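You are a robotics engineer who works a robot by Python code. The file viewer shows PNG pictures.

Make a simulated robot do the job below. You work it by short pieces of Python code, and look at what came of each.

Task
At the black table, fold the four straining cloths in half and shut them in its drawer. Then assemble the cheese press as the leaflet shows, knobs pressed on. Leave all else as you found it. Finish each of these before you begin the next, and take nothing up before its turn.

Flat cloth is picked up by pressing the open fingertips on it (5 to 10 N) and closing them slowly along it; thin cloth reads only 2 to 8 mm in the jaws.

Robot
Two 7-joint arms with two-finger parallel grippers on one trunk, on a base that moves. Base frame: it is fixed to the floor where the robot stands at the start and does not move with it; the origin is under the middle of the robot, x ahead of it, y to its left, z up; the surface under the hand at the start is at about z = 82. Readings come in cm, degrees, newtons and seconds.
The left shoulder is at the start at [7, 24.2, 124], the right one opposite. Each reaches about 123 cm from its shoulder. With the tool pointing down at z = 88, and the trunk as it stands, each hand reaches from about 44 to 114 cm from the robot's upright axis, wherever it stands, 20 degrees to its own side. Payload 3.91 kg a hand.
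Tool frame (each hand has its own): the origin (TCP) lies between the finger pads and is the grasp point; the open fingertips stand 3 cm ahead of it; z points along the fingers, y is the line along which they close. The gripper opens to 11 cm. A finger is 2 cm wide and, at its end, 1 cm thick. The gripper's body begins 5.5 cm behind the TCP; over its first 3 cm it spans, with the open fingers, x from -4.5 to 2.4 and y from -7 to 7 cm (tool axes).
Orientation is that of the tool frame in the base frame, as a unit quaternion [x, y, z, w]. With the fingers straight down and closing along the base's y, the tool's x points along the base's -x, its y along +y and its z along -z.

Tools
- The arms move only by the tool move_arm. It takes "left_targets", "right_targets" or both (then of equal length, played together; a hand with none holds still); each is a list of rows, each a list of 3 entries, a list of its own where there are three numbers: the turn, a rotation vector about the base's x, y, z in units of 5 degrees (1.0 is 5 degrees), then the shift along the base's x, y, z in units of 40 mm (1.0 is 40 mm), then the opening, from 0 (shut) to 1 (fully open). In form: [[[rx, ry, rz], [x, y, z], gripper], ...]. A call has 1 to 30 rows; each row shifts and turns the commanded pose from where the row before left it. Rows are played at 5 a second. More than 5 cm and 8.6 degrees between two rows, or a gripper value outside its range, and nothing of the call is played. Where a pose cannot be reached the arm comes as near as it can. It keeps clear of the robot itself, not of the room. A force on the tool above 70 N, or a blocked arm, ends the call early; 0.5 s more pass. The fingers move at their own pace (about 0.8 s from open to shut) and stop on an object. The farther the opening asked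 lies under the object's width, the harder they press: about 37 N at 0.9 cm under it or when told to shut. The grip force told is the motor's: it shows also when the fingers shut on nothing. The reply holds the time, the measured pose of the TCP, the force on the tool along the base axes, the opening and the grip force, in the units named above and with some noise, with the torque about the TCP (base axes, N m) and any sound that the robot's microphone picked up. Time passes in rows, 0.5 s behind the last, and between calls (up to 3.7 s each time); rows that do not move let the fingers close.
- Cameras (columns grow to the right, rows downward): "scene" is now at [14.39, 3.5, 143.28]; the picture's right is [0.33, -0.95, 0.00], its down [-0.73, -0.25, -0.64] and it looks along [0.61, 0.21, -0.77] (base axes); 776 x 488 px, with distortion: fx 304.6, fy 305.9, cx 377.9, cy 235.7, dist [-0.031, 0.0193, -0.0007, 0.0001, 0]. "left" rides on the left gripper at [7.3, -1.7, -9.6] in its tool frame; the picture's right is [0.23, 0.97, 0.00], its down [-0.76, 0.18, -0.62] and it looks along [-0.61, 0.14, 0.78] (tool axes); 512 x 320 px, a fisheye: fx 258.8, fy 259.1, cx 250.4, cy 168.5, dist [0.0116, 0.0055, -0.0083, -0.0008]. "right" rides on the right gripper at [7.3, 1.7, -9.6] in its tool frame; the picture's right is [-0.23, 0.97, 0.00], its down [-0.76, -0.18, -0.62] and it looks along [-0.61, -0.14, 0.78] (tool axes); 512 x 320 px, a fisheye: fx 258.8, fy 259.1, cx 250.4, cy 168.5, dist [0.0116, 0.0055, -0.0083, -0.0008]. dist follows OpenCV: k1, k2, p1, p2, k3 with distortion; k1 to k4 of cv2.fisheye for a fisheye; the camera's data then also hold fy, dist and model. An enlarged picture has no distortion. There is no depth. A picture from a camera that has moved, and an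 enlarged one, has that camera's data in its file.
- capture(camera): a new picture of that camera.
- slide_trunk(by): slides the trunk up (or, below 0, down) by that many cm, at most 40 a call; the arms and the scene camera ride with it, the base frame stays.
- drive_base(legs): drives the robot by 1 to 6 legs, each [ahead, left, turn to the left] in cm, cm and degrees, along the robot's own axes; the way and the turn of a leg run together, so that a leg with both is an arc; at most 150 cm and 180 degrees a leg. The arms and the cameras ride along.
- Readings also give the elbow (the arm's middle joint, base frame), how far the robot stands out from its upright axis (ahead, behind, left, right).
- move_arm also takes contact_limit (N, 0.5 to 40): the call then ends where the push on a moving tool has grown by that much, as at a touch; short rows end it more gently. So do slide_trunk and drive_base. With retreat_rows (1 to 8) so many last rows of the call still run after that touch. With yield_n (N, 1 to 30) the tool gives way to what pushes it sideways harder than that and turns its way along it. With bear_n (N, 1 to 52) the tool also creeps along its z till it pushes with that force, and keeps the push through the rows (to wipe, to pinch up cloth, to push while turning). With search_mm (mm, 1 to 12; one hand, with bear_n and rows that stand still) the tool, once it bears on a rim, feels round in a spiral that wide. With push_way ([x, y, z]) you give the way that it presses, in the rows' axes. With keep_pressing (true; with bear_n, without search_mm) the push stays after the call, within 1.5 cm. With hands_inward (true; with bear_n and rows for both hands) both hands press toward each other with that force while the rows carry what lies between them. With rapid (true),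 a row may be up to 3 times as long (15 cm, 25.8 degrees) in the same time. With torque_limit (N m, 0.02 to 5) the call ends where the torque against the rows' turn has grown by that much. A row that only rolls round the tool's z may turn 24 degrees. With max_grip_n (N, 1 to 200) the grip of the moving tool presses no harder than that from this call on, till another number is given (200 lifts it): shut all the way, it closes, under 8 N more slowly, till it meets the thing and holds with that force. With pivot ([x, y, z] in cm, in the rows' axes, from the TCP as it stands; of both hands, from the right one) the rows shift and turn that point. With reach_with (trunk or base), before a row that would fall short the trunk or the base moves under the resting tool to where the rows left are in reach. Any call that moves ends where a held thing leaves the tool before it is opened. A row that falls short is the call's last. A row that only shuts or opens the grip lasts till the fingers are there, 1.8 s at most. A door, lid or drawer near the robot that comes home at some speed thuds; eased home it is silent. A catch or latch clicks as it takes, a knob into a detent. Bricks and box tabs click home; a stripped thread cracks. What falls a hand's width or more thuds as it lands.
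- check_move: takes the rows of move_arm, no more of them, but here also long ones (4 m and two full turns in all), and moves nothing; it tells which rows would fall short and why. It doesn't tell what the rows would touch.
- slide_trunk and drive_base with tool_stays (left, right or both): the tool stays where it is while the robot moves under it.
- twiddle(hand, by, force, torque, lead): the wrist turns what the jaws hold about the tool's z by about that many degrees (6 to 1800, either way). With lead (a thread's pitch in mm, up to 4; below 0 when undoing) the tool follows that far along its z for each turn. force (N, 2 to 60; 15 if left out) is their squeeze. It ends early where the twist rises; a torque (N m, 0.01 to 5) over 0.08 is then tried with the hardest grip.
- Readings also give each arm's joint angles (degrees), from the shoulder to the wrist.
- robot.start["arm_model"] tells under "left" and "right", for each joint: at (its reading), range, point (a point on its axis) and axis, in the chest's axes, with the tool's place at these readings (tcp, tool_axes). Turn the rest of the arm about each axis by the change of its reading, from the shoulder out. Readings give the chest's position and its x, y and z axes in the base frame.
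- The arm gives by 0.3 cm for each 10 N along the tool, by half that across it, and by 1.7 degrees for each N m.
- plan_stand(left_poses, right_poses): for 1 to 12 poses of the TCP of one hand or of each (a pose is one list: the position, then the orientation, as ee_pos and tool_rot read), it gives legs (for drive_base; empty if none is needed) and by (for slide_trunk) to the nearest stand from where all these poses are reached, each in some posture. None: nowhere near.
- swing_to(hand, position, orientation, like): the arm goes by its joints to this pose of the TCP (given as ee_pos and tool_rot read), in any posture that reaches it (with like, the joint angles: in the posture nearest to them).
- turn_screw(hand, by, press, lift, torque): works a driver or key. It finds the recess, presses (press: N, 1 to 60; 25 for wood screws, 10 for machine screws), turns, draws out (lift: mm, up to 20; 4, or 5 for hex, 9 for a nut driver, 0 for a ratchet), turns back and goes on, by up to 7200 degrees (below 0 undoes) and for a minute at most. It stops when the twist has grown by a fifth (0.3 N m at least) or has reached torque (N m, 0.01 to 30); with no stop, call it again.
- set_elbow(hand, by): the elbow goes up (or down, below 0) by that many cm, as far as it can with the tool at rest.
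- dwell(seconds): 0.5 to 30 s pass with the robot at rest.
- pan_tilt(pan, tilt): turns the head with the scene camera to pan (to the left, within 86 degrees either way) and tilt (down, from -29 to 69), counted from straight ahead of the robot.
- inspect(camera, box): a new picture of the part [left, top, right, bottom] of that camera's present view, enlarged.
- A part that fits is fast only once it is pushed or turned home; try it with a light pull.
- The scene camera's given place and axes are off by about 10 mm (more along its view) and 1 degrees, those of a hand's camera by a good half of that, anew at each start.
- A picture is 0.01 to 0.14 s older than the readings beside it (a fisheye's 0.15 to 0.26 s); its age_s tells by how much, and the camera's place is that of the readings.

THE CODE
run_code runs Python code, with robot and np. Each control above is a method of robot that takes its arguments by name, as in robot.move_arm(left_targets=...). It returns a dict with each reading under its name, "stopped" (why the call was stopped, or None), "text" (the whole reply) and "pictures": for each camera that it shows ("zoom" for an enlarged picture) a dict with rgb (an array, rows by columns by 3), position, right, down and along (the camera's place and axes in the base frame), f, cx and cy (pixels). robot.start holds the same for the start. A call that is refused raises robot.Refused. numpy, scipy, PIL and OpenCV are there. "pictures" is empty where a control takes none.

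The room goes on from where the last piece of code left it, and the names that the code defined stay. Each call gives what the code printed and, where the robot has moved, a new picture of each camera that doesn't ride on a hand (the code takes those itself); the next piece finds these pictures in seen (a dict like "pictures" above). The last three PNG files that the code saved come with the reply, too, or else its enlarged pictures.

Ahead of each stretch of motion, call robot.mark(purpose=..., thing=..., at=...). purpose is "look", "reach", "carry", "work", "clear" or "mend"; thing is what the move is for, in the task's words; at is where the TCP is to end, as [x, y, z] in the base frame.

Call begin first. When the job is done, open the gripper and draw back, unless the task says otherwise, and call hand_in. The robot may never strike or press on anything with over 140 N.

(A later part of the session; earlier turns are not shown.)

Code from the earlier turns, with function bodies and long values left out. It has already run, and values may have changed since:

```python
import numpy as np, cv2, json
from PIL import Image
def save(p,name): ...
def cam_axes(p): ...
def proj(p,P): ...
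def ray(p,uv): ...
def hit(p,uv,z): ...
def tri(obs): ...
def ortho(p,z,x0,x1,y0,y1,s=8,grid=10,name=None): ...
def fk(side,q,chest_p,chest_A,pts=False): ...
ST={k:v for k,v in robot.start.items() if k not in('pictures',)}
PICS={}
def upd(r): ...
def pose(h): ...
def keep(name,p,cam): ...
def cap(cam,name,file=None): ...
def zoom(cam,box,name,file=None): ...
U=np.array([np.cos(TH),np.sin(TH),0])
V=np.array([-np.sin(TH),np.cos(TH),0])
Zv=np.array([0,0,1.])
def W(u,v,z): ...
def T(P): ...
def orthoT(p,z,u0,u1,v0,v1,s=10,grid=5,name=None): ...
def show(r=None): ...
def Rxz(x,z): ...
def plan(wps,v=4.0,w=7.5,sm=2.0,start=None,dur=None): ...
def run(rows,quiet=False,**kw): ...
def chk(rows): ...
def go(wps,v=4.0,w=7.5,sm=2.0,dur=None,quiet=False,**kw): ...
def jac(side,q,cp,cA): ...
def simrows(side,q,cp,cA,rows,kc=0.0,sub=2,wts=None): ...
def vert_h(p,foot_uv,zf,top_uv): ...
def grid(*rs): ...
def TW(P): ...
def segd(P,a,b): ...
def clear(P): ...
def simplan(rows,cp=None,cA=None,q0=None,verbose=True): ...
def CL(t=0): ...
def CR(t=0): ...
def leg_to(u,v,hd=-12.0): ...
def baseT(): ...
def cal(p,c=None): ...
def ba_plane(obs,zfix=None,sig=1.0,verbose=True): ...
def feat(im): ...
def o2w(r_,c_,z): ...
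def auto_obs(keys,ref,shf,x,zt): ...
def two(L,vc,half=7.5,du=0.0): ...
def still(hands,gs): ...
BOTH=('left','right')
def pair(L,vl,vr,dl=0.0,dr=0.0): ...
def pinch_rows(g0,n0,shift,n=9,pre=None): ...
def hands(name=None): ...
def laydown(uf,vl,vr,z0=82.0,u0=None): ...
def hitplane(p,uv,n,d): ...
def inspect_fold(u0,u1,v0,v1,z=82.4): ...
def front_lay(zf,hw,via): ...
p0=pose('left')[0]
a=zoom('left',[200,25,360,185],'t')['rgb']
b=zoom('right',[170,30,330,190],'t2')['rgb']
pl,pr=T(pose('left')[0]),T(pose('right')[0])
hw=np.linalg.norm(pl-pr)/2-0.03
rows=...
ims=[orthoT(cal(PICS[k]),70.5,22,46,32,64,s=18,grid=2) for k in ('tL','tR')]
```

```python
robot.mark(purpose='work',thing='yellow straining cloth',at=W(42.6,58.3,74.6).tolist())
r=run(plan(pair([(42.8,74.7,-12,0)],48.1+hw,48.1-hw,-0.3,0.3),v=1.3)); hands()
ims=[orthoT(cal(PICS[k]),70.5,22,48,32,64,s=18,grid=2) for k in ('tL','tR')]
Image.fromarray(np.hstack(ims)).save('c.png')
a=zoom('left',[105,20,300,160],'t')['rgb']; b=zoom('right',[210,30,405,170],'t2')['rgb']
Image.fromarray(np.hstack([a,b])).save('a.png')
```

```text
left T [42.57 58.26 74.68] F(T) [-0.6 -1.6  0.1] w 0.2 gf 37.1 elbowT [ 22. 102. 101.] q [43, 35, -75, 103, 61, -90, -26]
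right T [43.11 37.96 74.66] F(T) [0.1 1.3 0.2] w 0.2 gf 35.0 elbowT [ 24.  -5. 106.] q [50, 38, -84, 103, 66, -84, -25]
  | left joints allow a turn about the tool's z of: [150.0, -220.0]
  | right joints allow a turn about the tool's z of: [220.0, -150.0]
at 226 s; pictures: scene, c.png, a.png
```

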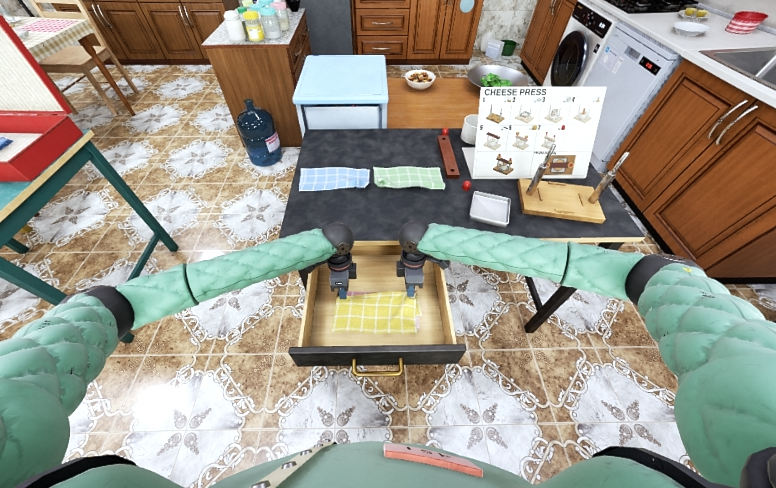

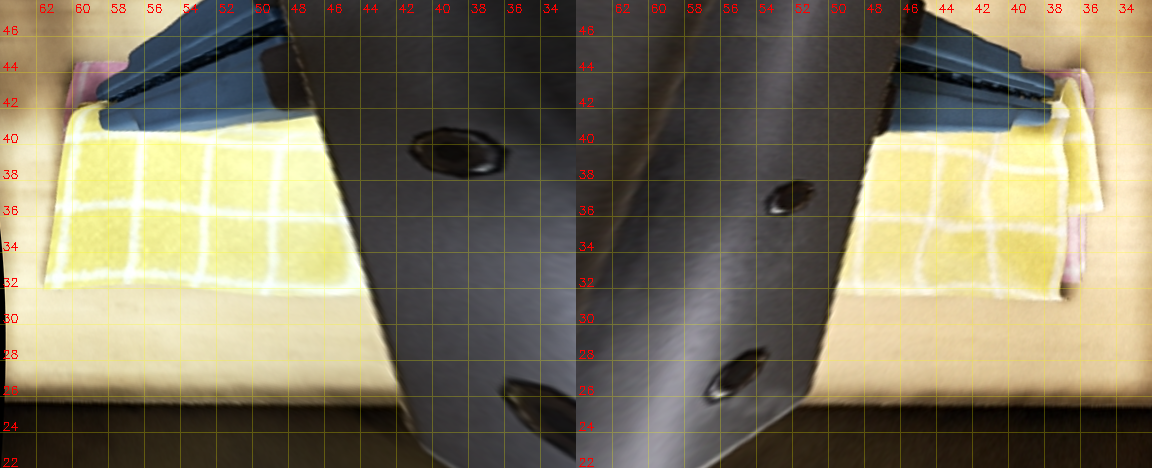

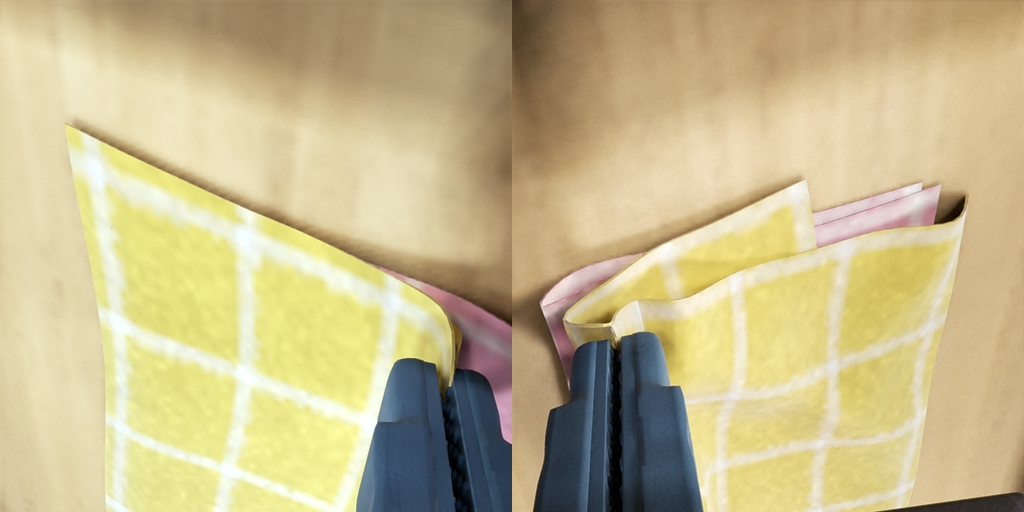

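```python
robot.mark(purpose='mend',thing='yellow straining cloth',at=W(42.4,38.6,75).tolist())
rows=plan({'right':[(W(43.6,38.2,75.2),CR(-6),0.3),(W(42.6,38.6,75.6),CR(0),0.33)]},v=1.2,sm=1.0)
r=run({'right':still(['right'],[0.12,0.22])['right']+[[x[0],x[1],max(x[2],0.24)] for x in rows['right']]}); hands()
ims=[orthoT(cal(PICS[k]),71,26,52,32,64,s=18,grid=2) for k in ('tL','tR')]
Image.fromarray(np.hstack(ims)).save('c.png')
zoom('right',[160,40,400,220],'t2','a.png'); zoom('scene',[325,270,435,345],'t','b.png')
```

```text
left T [42.55 58.28 74.67] F(T) [-0.5 -0.6  0.1] w 0.2 gf 37.0 elbowT [ 22. 102. 101.] q [43, 35, -75, 103, 61, -90, -26]
right T [42.57 38.62 75.68] F(T) [-0.   0.1  0.5] w 3.6 gf 0.1 elbowT [ 23.  -7. 106.] q [50, 40, -85, 109, 53, -80, -19]
  | right joints allow a turn about the tool's z of: [250.0, -170.0]
at 228 s; pictures: scene, c.png, a.png, b.png
```

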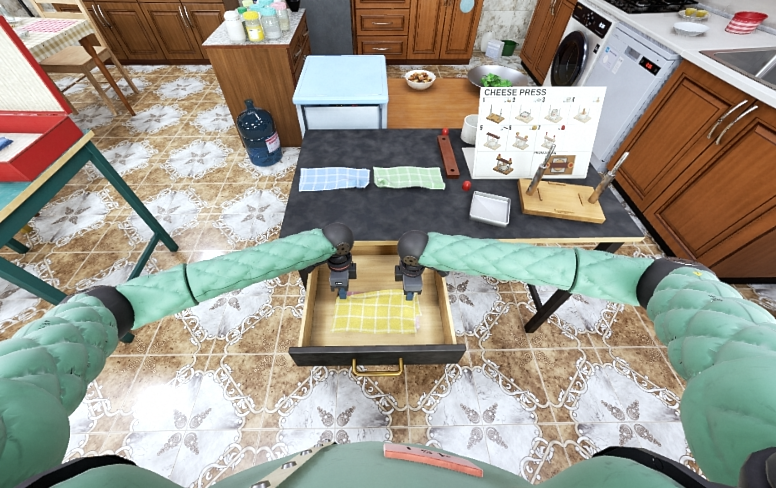

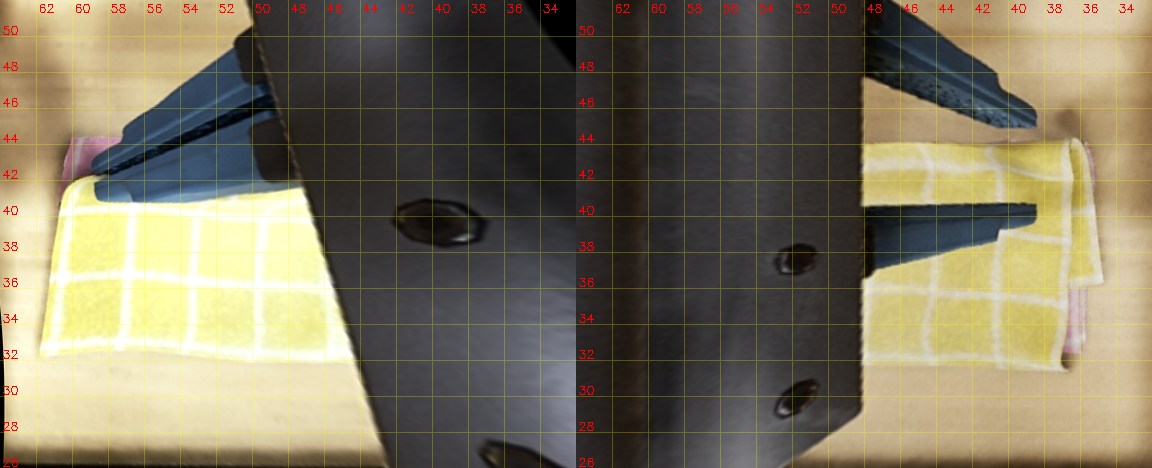

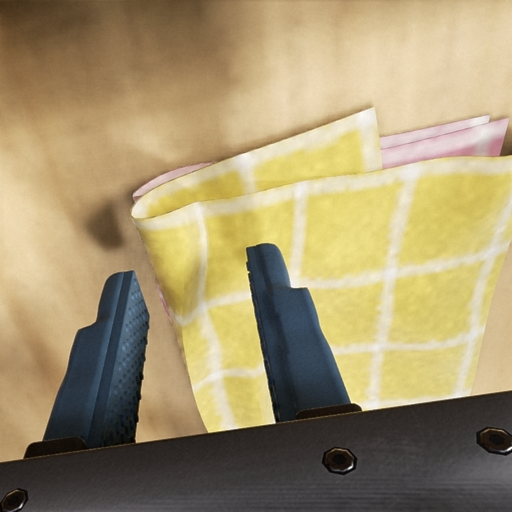

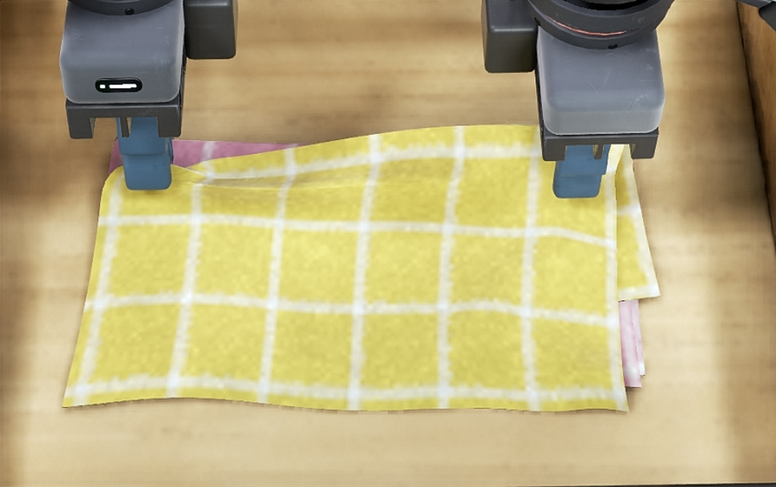

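```python
r=go({'right':[(W(41.9,39.2,75.0),CR(0),0.24)]},v=1.0,sm=1.0,quiet=True)
r=run(still(['right'],[0.24]*9+list(np.linspace(0.24,0,7)[1:])+[0]),bear_n=8)
hands()
zoom('right',[160,40,400,220],'t2','a.png'); zoom('scene',[325,270,435,345],'t','b.png')
```

```text
left T [42.55 58.27 74.68] F(T) [-0.5 -0.6  0.1] w 0.2 gf 37.1 elbowT [ 22. 102. 101.] q [43, 35, -75, 103, 61, -90, -26]
right T [41.92 39.24 73.28] F(T) [0.4 0.5 6.8] w 0.17 gf 36.6 elbowT [ 23.  -6. 104.] q [48, 39, -86, 108, 51, -79, -19]
  | left_mean force: [-0.63, -0.6, 0.06]
  | right_mean force: [0.26, 0.12, 4.85]
  | right joints allow a turn about the tool's z of: [250.0, -180.0]
at 234 s; pictures: scene, a.png, b.png
```

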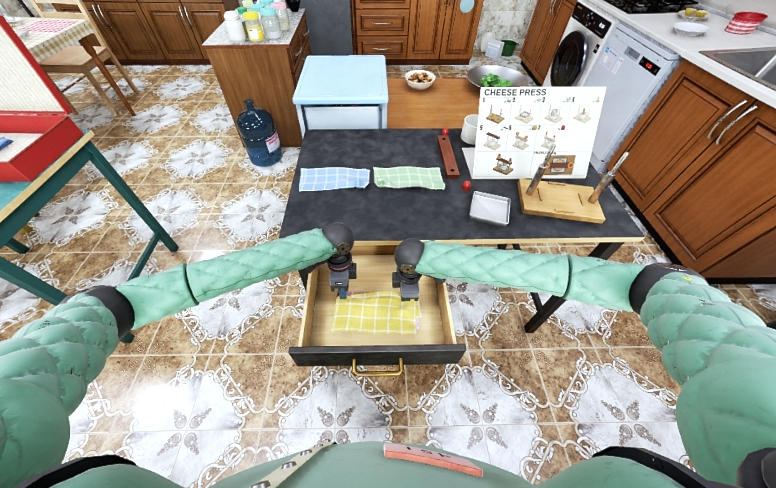

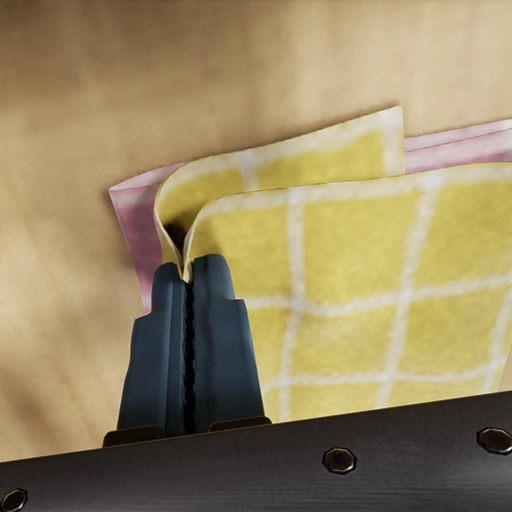

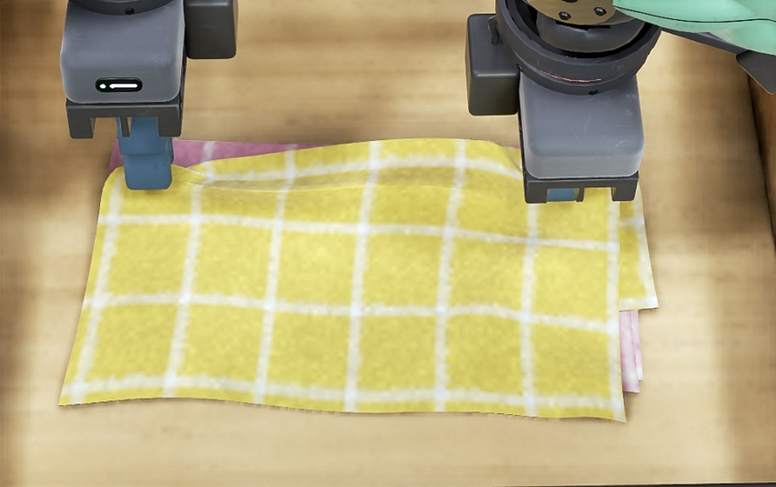

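```python
robot.mark(purpose='mend',thing='yellow straining cloth',at=W(39.7,58,74.8).tolist())
wp=pair([(41.8,76,-3,0),(36,81.5,0,0),(30,87,0,0),(27,87.6,0,0)],57.9,38.3)
wp['left'][0]=(W(41.8,58.2,76.3),CL(-6),0); wp['right'][0]=(W(41.6,39.0,76),CR(0),0)
r=run(plan(wp,v=[1.2,2,2,1.3])); hands('a.png'); zoom('scene',[315,270,445,365],'t','b.png')
```

```text
left T [26.99 57.9  87.58] F(T) [ 0.1 -0.3 -0.2] w 0.2 gf 36.3 elbowT [ 19. 107. 102.] q [41, 42, -77, 134, 49, -98, -5]
right T [27.   38.26 87.32] F(T) [0.5 0.4 0.2] w 0.17 gf 37.5 elbowT [ 20. -11. 108.] q [49, 46, -85, 134, 52, -91, -4]
  | left joints allow a turn about the tool's z of: [200.0, -190.0]
  | right joints allow a turn about the tool's z of: [200.0, -200.0]
at 237 s; pictures: scene, a.png, b.png
```

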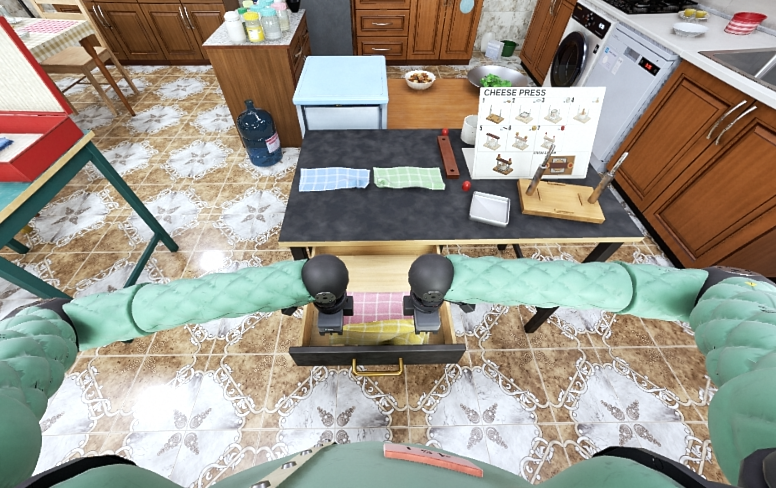

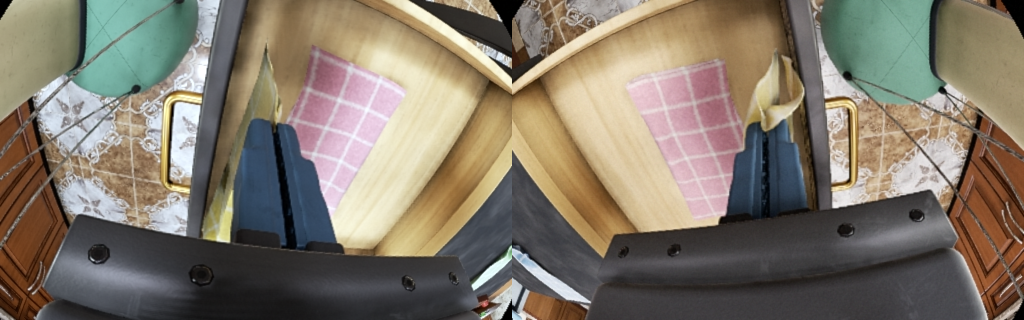

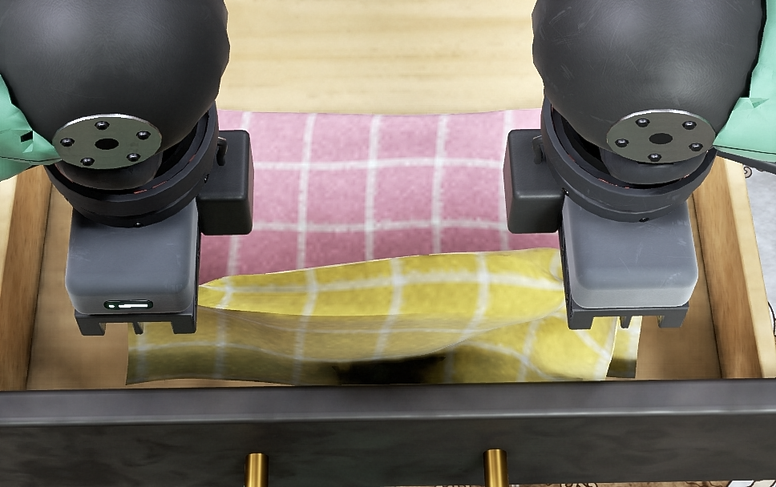

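```python
robot.mark(purpose='carry',thing='yellow straining cloth',at=W(39.7,58,74.8).tolist())
rows=plan(pair([(27.5,85.2,-2,0),(32,79.4,-10,0),(36.4,75.8,-17,0),(39.9,74.7,-20,0)],58.1,38.05),v=[1.3,1.8,1.8,1.5])
r=run(rows); hands(); zoom('scene',[325,270,435,345],'t','b.png')
ims=[orthoT(cal(PICS[k]),70.5,22,46,32,64,s=18,grid=2) for k in ('tL','tR')]
Image.fromarray(np.hstack(ims)).save('c.png')
a=zoom('left',[105,20,300,160],'t')['rgb']; b=zoom('right',[210,30,405,170],'t2')['rgb']
Image.fromarray(np.hstack([a,b])).save('a.png')
```

```text
left T [39.84 58.11 74.72] F(T) [-0.4 -2.5 -0.1] w 0.2 gf 37.3 elbowT [ 22. 102. 100.] q [42, 35, -75, 103, 67, -93, -25]
right T [39.93 38.07 74.75] F(T) [0.5 2.6 0.8] w 0.17 gf 36.8 elbowT [ 23.  -5. 105.] q [49, 38, -84, 104, 72, -87, -26]
  | left joints allow a turn about the tool's z of: [150.0, -210.0]
  | right joints allow a turn about the tool's z of: [210.0, -140.0]
at 241 s; pictures: scene, b.png, c.png, a.png
```

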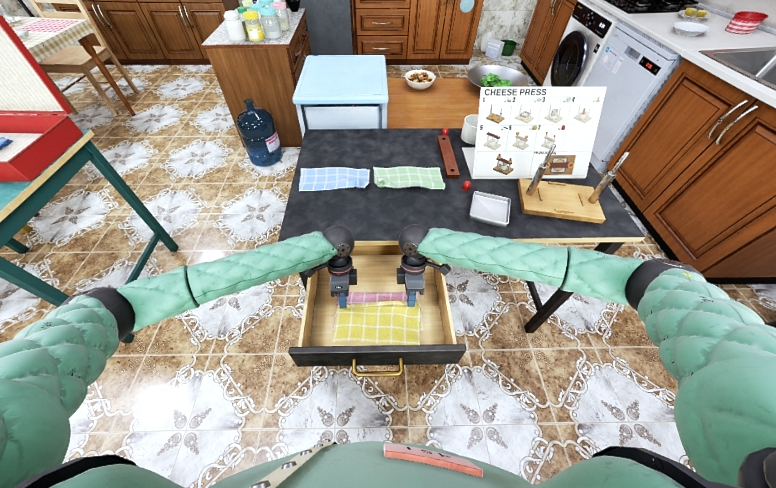

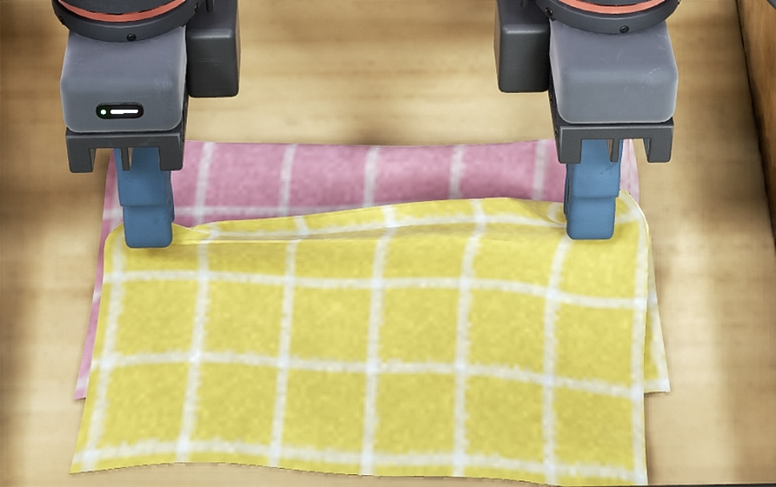

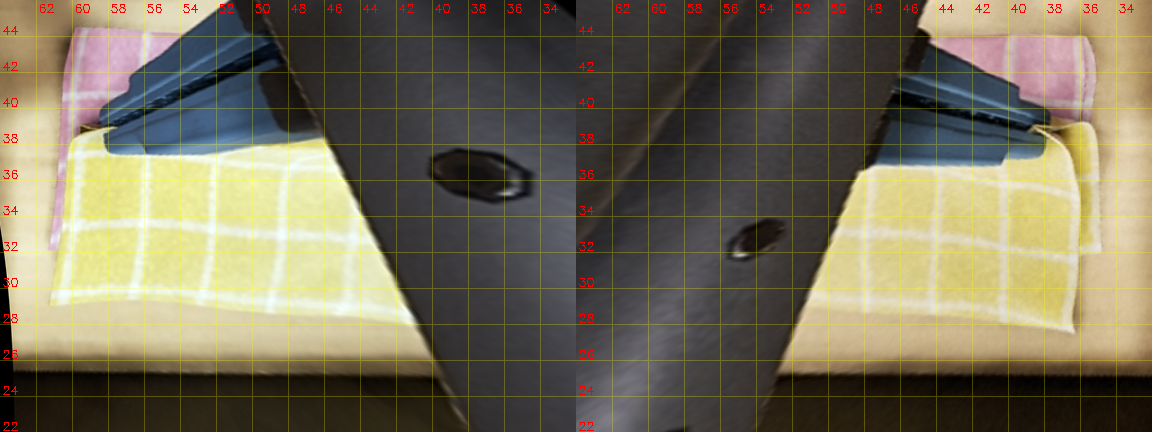

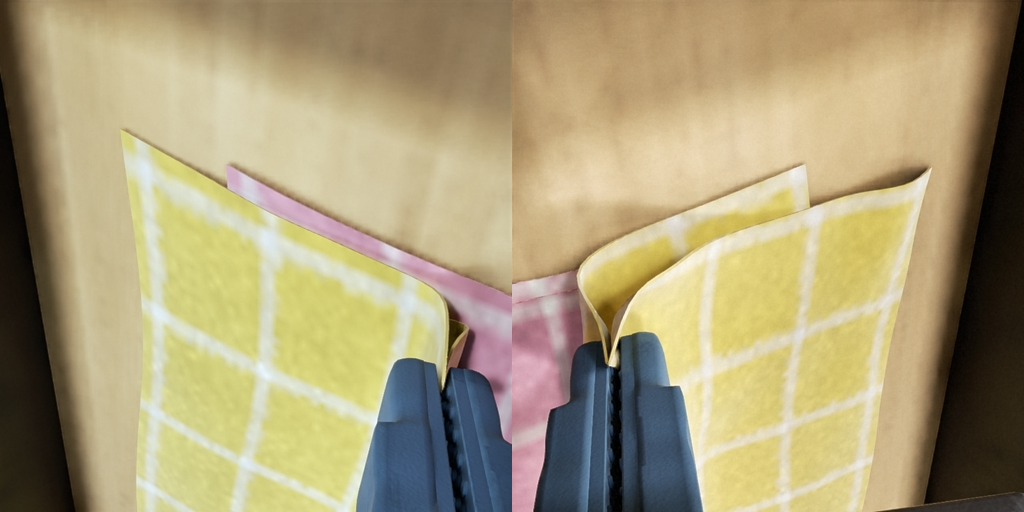

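```python
def back_lay(zf,vl,vr,via,uf=39.8):
    return pair(via+[(uf+12.4,zf+17.6,0,0),(uf+12.0,zf+15.2,2,0),(uf+7.4,zf+9.3,10,0),(uf+3.2,zf+5.6,17,0),(uf,zf+4.3,20,0)],vl,vr)
robot.mark(purpose='mend',thing='yellow straining cloth',at=W(39.8,58,74.4).tolist())
rows=plan(back_lay(70.0,58.1,38.08,[(42,80,-10,0),(48,87.6,-3,0)]),v=[2.2,2.2,1.5,1.2,1.8,1.8,1.5]); chk(rows)
r=run(rows); hands(); zoom('scene',[315,250,445,345],'t','b.png')
ims=[orthoT(cal(PICS[k]),70.5,30,56,32,64,s=18,grid=2) for k in ('tL','tR')]
Image.fromarray(np.hstack(ims)).save('c.png')
a=zoom('left',[230,30,440,190],'t')['rgb']; b=zoom('right',[90,30,300,190],'t2')['rgb']
Image.fromarray(np.hstack([a,b])).save('a.png')
```

```text
24 rows: every row is in reach
left T [39.91 58.06 74.31] F(T) [ 0.3 -1.8  0.3] w 0.2 gf 37.0 elbowT [ 18. 105. 100.] q [38, 40, -81, 116, 24, -80, -12]
right T [39.8  38.06 74.24] F(T) [0.1 1.9 0.3] w 0.17 gf 37.2 elbowT [ 19.  -9. 104.] q [45, 42, -88, 116, 27, -76, -9]
  | left joints allow a turn about the tool's z of: [210.0, -240.0]
  | right joints allow a turn about the tool's z of: [250.0, -200.0]
at 246 s; pictures: scene, b.png, c.png, a.png
```

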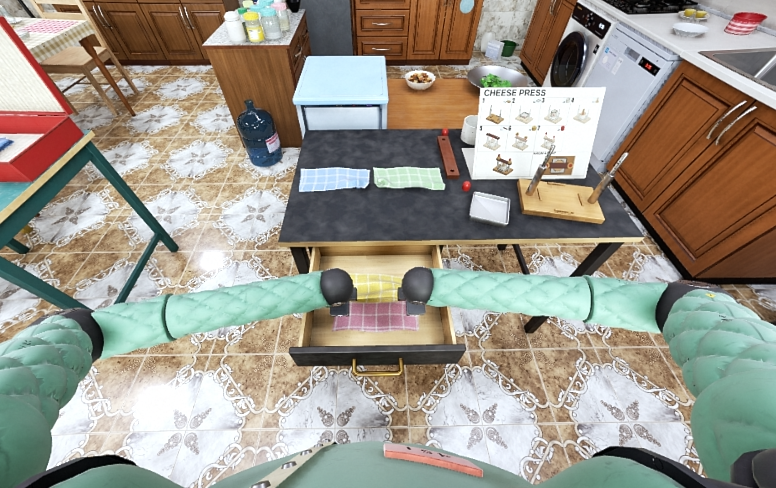

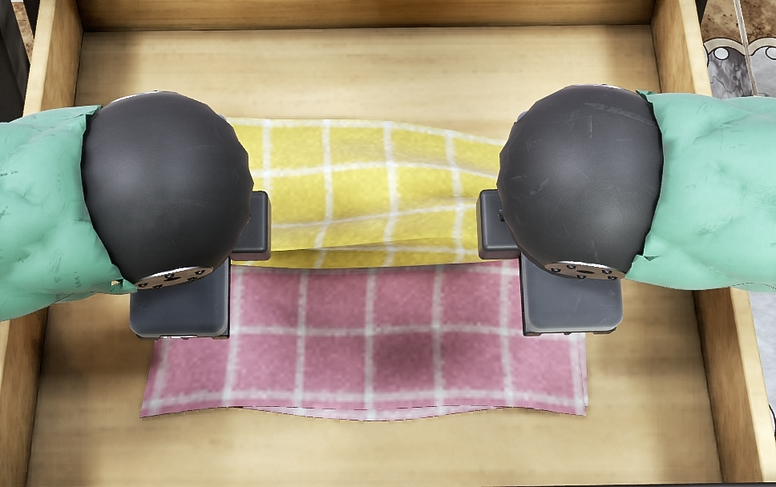

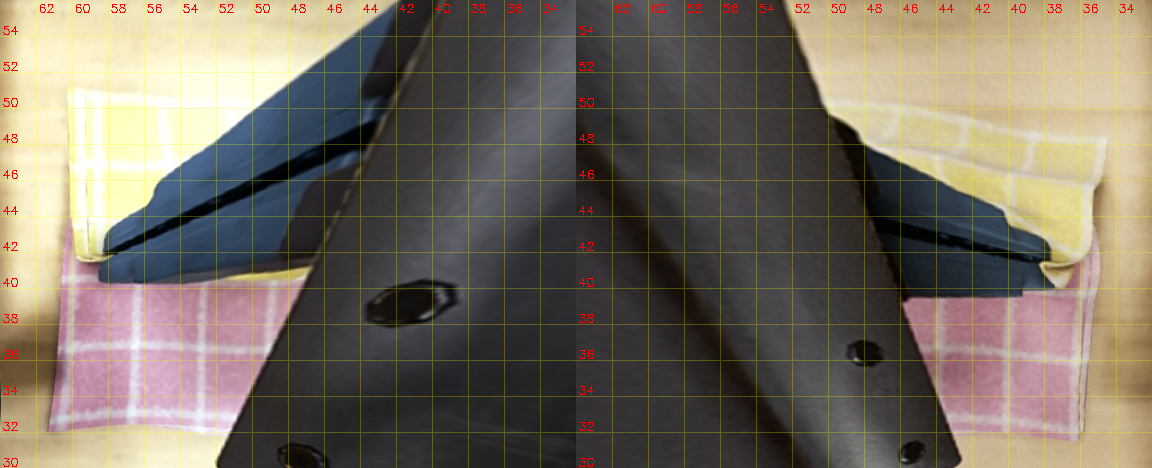

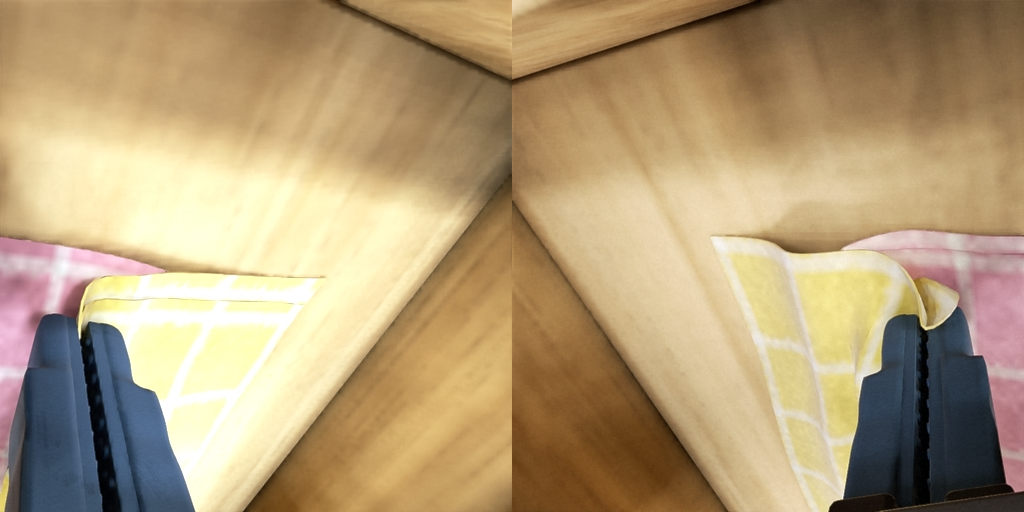

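```python
a=zoom('right',[160,85,290,190],'t')['rgb']; b=zoom('left',[240,90,400,230],'t2')['rgb']
Image.fromarray(np.hstack([a,b])).save('a.png'); zoom('scene',[345,262,415,312],'t3','b.png')
```

```text
at 246 s; pictures: a.png, b.png
```

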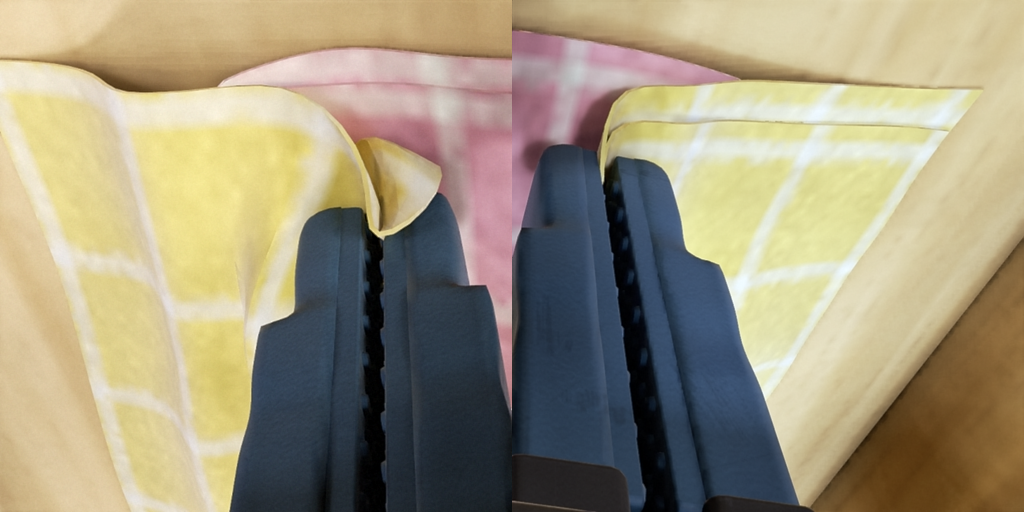

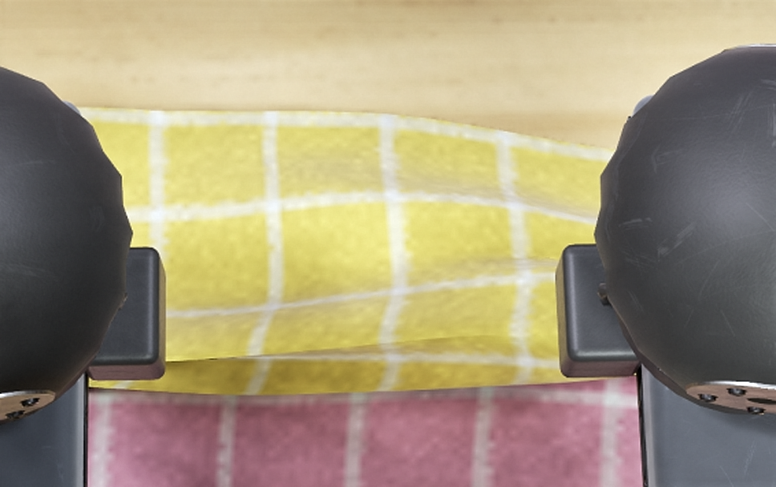

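```python
robot.mark(purpose='mend',thing='yellow straining cloth',at=W(35.3,58,74.4).tolist())
r=run(plan(pair([(37.3,76.3,20,0),(35.3,74.4,20,0)],58.05,38.05),v=1.2,sm=1.2)); hands()
ims=[orthoT(cal(PICS[k]),70.5,28,54,32,64,s=18,grid=2) for k in ('tL','tR')]
Image.fromarray(np.hstack(ims)).save('c.png')
a=zoom('left',[230,50,420,210],'t')['rgb']; b=zoom('right',[110,50,300,210],'t2')['rgb']
Image.fromarray(np.hstack([a,b])).save('a.png'); zoom('scene',[330,262,430,332],'t3','b.png')
```

```text
left T [35.26 58.08 74.41] F(T) [ 0.2 -1.3  0.1] w 0.2 gf 37.0 elbowT [ 17. 106.  99.] q [36, 41, -83, 120, 21, -82, -9]
right T [35.33 38.06 74.43] F(T) [0.4 1.7 0.1] w 0.17 gf 37.0 elbowT [ 18. -10. 104.] q [43, 44, -90, 121, 23, -78, -5]
  | left joints allow a turn about the tool's z of: [210.0, -230.0]
  | right joints allow a turn about the tool's z of: [250.0, -210.0]
at 248 s; pictures: scene, c.png, a.png, b.png
```

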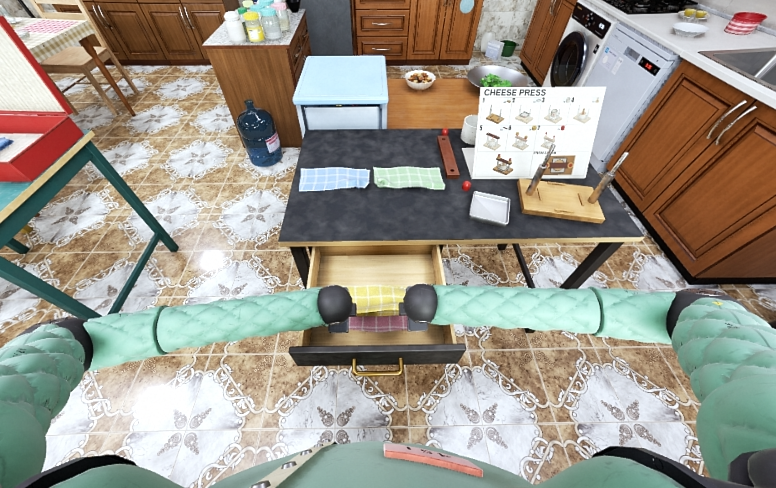

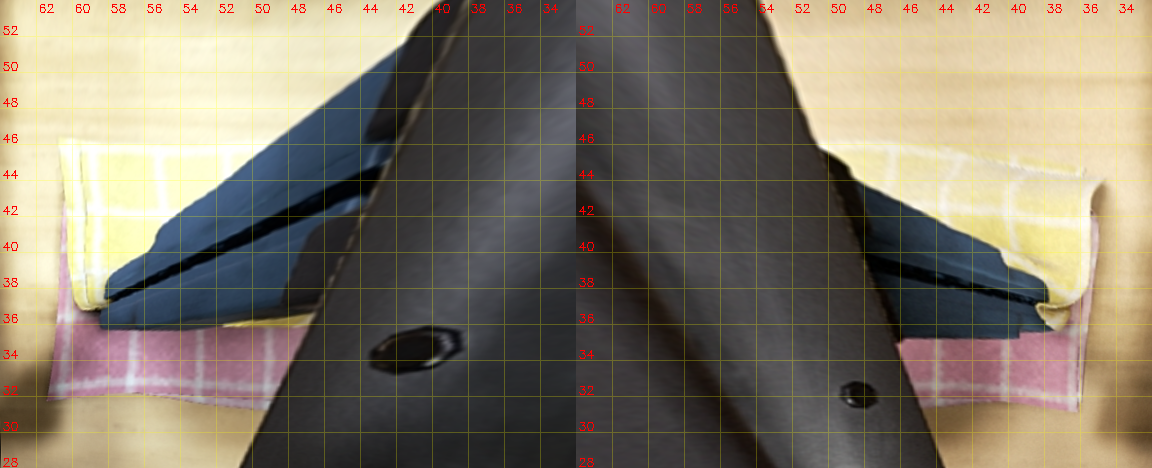

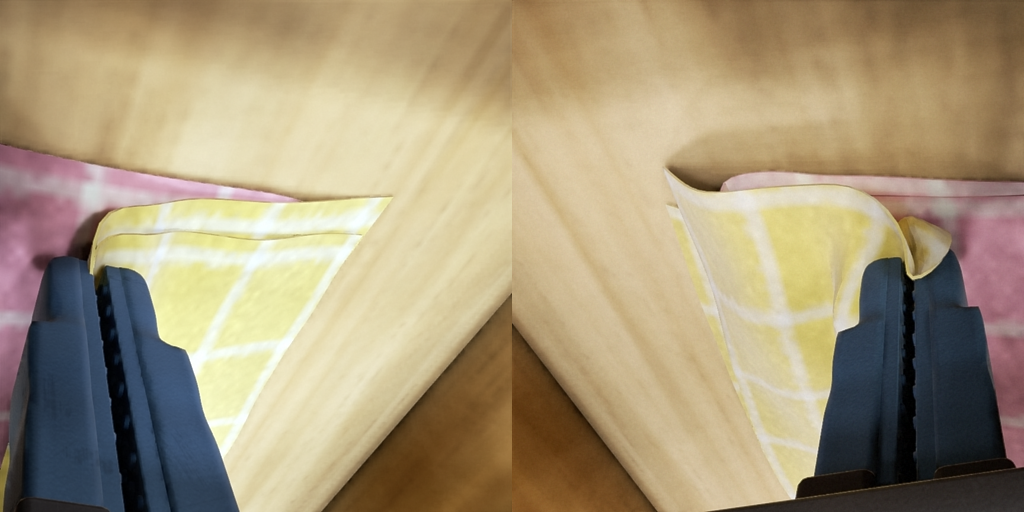

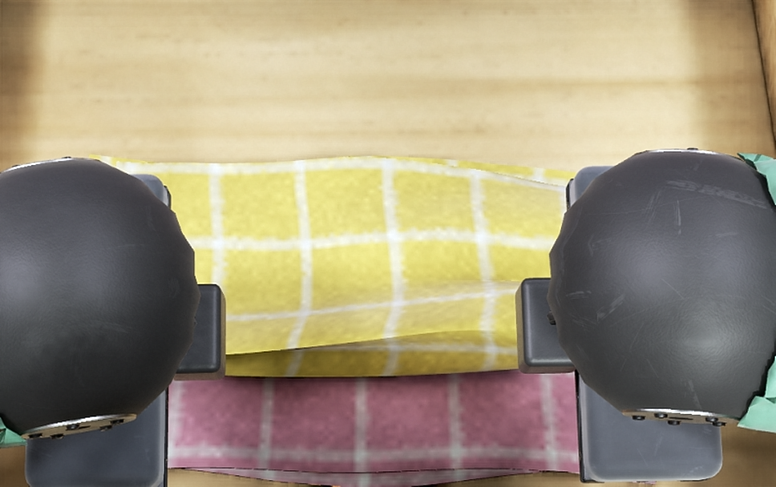

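```python
robot.mark(purpose='clear',thing='yellow straining cloth',at=W(34,58,82).tolist())
rows=plan(pair([(33.7,75.0,9,0.24),(34.5,82,3,0.3)],58.05,38.05),v=[1.0,2.5],sm=1.2)
s=still(BOTH,[0.12,0.2]); r=run({h:s[h]+[[x[0],x[1],max(x[2],0.2)] for x in rows[h]] for h in BOTH},quiet=True)
hands(); ims=[orthoT(cal(PICS[k]),70.8,28,54,32,64,s=18,grid=2) for k in ('tL','tR')]
Image.fromarray(np.hstack(ims)).save('d.png')
robot.mark(purpose='reach',thing='green straining cloth',at=W(78.5,46,85).tolist())
wp={'left':[(W(44,55,90),CL(0),0.36),(W(73,47,91),CL(0),0.36),(W(78.8,46.0,89.5),CL(0),0.36),(W(78.8,46.0,87.2),CL(0),0.36)],
    'right':[(W(44,35,90),CR(0),0.36),(W(73,26.7,91),CR(0),0.36),(W(77.6,25.8,89.5),CR(0),0.36),(W(77.6,25.8,87.2),CR(0),0.36)]}
rows=plan(wp,v=[4,4.3,3,2]); chk(rows); simplan(rows); r=run(rows)
inspect_fold(72,94,20,52); zoom('scene',[315,262,445,345],'t','b.png')
```

```text
16 rows: every row is in reach
left end elbow [ 39.  77. 111.] clear {} margins [105, 31, 70, 21, 100, 20, 124]
right end elbow [ 33.   2. 111.] clear {} margins [107, 52, 63, 20, 97, 26, 114]
left T [78.81 46.03 87.18] F(T) [-0.1 -0.   0. ] w 3.99 gf 0.0 elbowT [ 39.  78. 111.] q [64, 9, -70, 56, 60, -87, -46]
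right T [77.53 25.83 87.22] F(T) [0.4 0.2 0.1] w 3.99 gf 0.0 elbowT [ 34.   1. 115.] q [65, 31, -76, 68, 69, -83, -55]
  | left joints allow a turn about the tool's z of: [120.0, -240.0]
  | right joints allow a turn about the tool's z of: [270.0, -110.0]
at 255 s; pictures: scene, a.png, c.png, b.png
```

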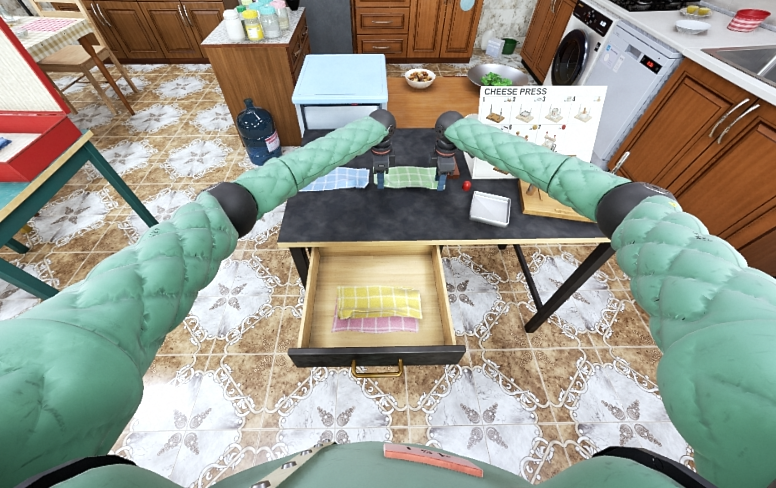

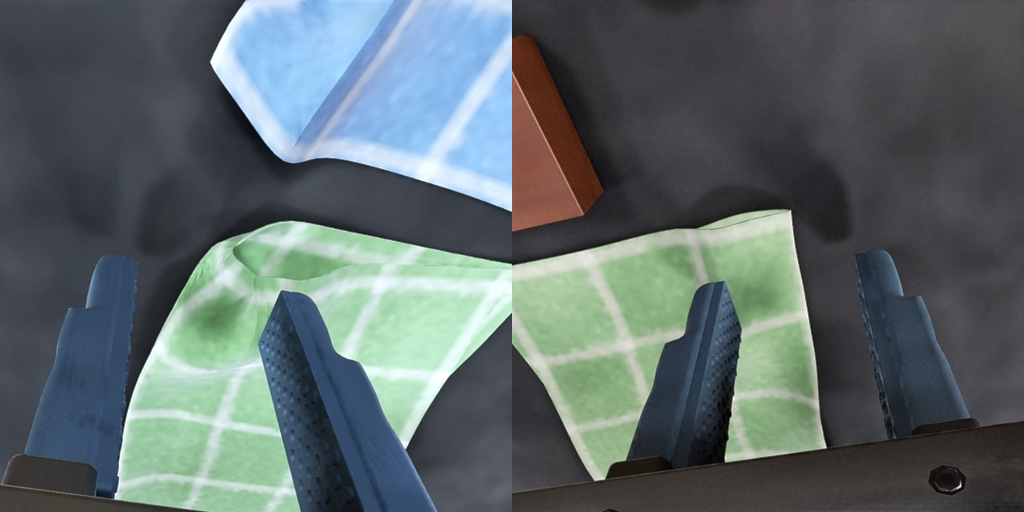

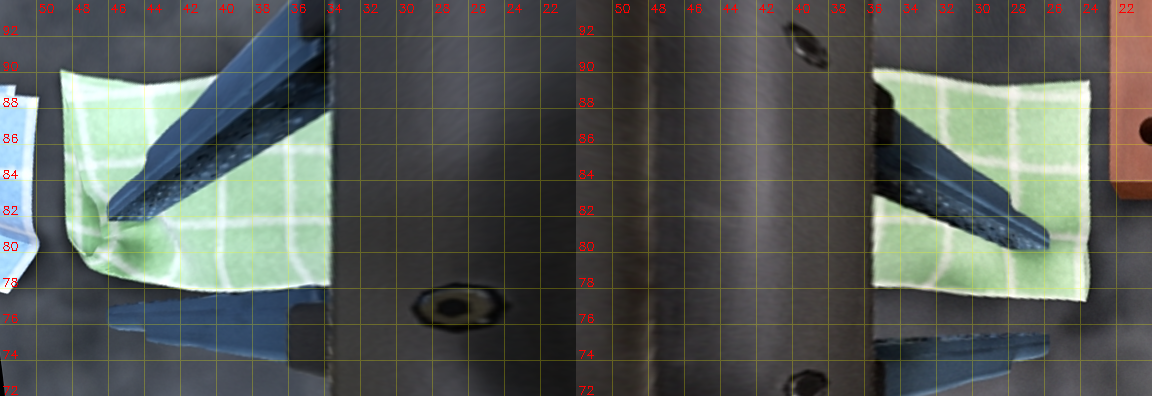

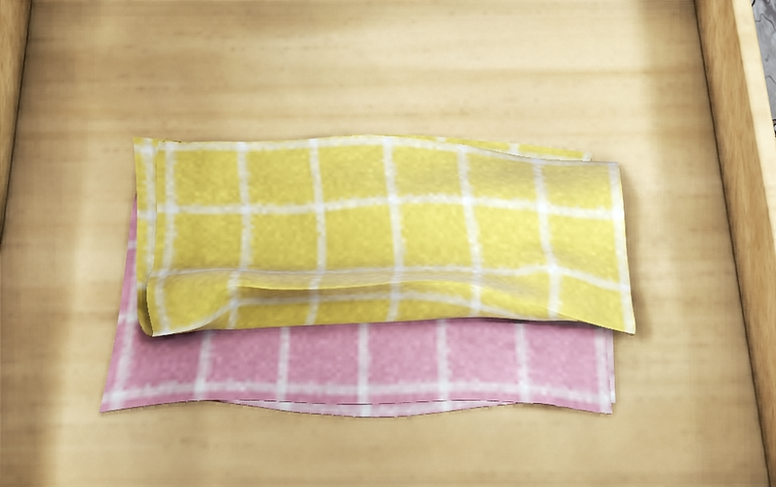

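```python
robot.mark(purpose='work',thing='green straining cloth',at=W(79.2,46,85).tolist())
ra=pinch_rows(0.36,9,0.5); rb=pinch_rows(0.36,9,1.3); rows={'left':ra['left'][:-1],'right':rb['right'][:-1]}
r=run(rows,bear_n=8.5)
a=hands()
if min(ST[h+'_grip_width'] for h in BOTH)>0.05:
    pl,pr=T(pose('left')[0]),T(pose('right')[0]); dl=(pl[0]-pr[0])/2; um=(pl[0]+pr[0])/2
    robot.mark(purpose='carry',thing='green straining cloth',at=W(70,49,98).tolist())
    wp=pair([(um,88,0,0),(um-1,95.5,0,0),(um-9,98,0,0)],pl[1]+0.1,pr[1]-0.1,dl,-dl)
    for h in BOTH: wp[h][-1]=(wp[h][-1][0]+V*3,)+wp[h][-1][1:]
    r=run(plan(wp,v=[1.2,2,2.5])); a=np.vstack([a,hands()])
Image.fromarray(a).save('a.png'); zoom('scene',[345,140,475,230],'t','b.png')
a=zoom('left',[200,25,360,185],'t')['rgb']; b=zoom('right',[170,30,330,190],'t2')['rgb']
Image.fromarray(np.hstack([a,b])).save('c.png')
```

```text
left T [79.28 46.04 85.2 ] F(T) [-2.9 -0.4  8.4] w 0.59 gf 5.2 elbowT [ 39.  77. 111.] q [63, 7, -70, 52, 59, -85, -48]
right T [78.82 25.93 85.22] F(T) [-3.9  1.3  7.1] w 0.13 gf 37.5 elbowT [ 35.   3. 114.] q [65, 28, -75, 63, 69, -82, -57]
  | left joints allow a turn about the tool's z of: [120.0, -240.0]
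  | right joints allow a turn about the tool's z of: [240.0, -110.0]
left T [70.25 49.09 97.65] F(T) [-0.4 -0.3 -0.2] w 0.17 gf 36.8 elbowT [ 38.  88. 112.] q [64, 19, -67, 81, 62, -98, -36]
right T [69.87 28.75 97.67] F(T) [0.2 0.4 0. ] w 0.13 gf 36.8 elbowT [ 31.  -5. 117.] q [67, 37, -73, 87, 71, -91, -44]
  | left joints allow a turn about the tool's z of: [140.0, -220.0]
  | right joints allow a turn about the tool's z of: [230.0, -130.0]
at 263 s; pictures: scene, a.png, b.png, c.png
```

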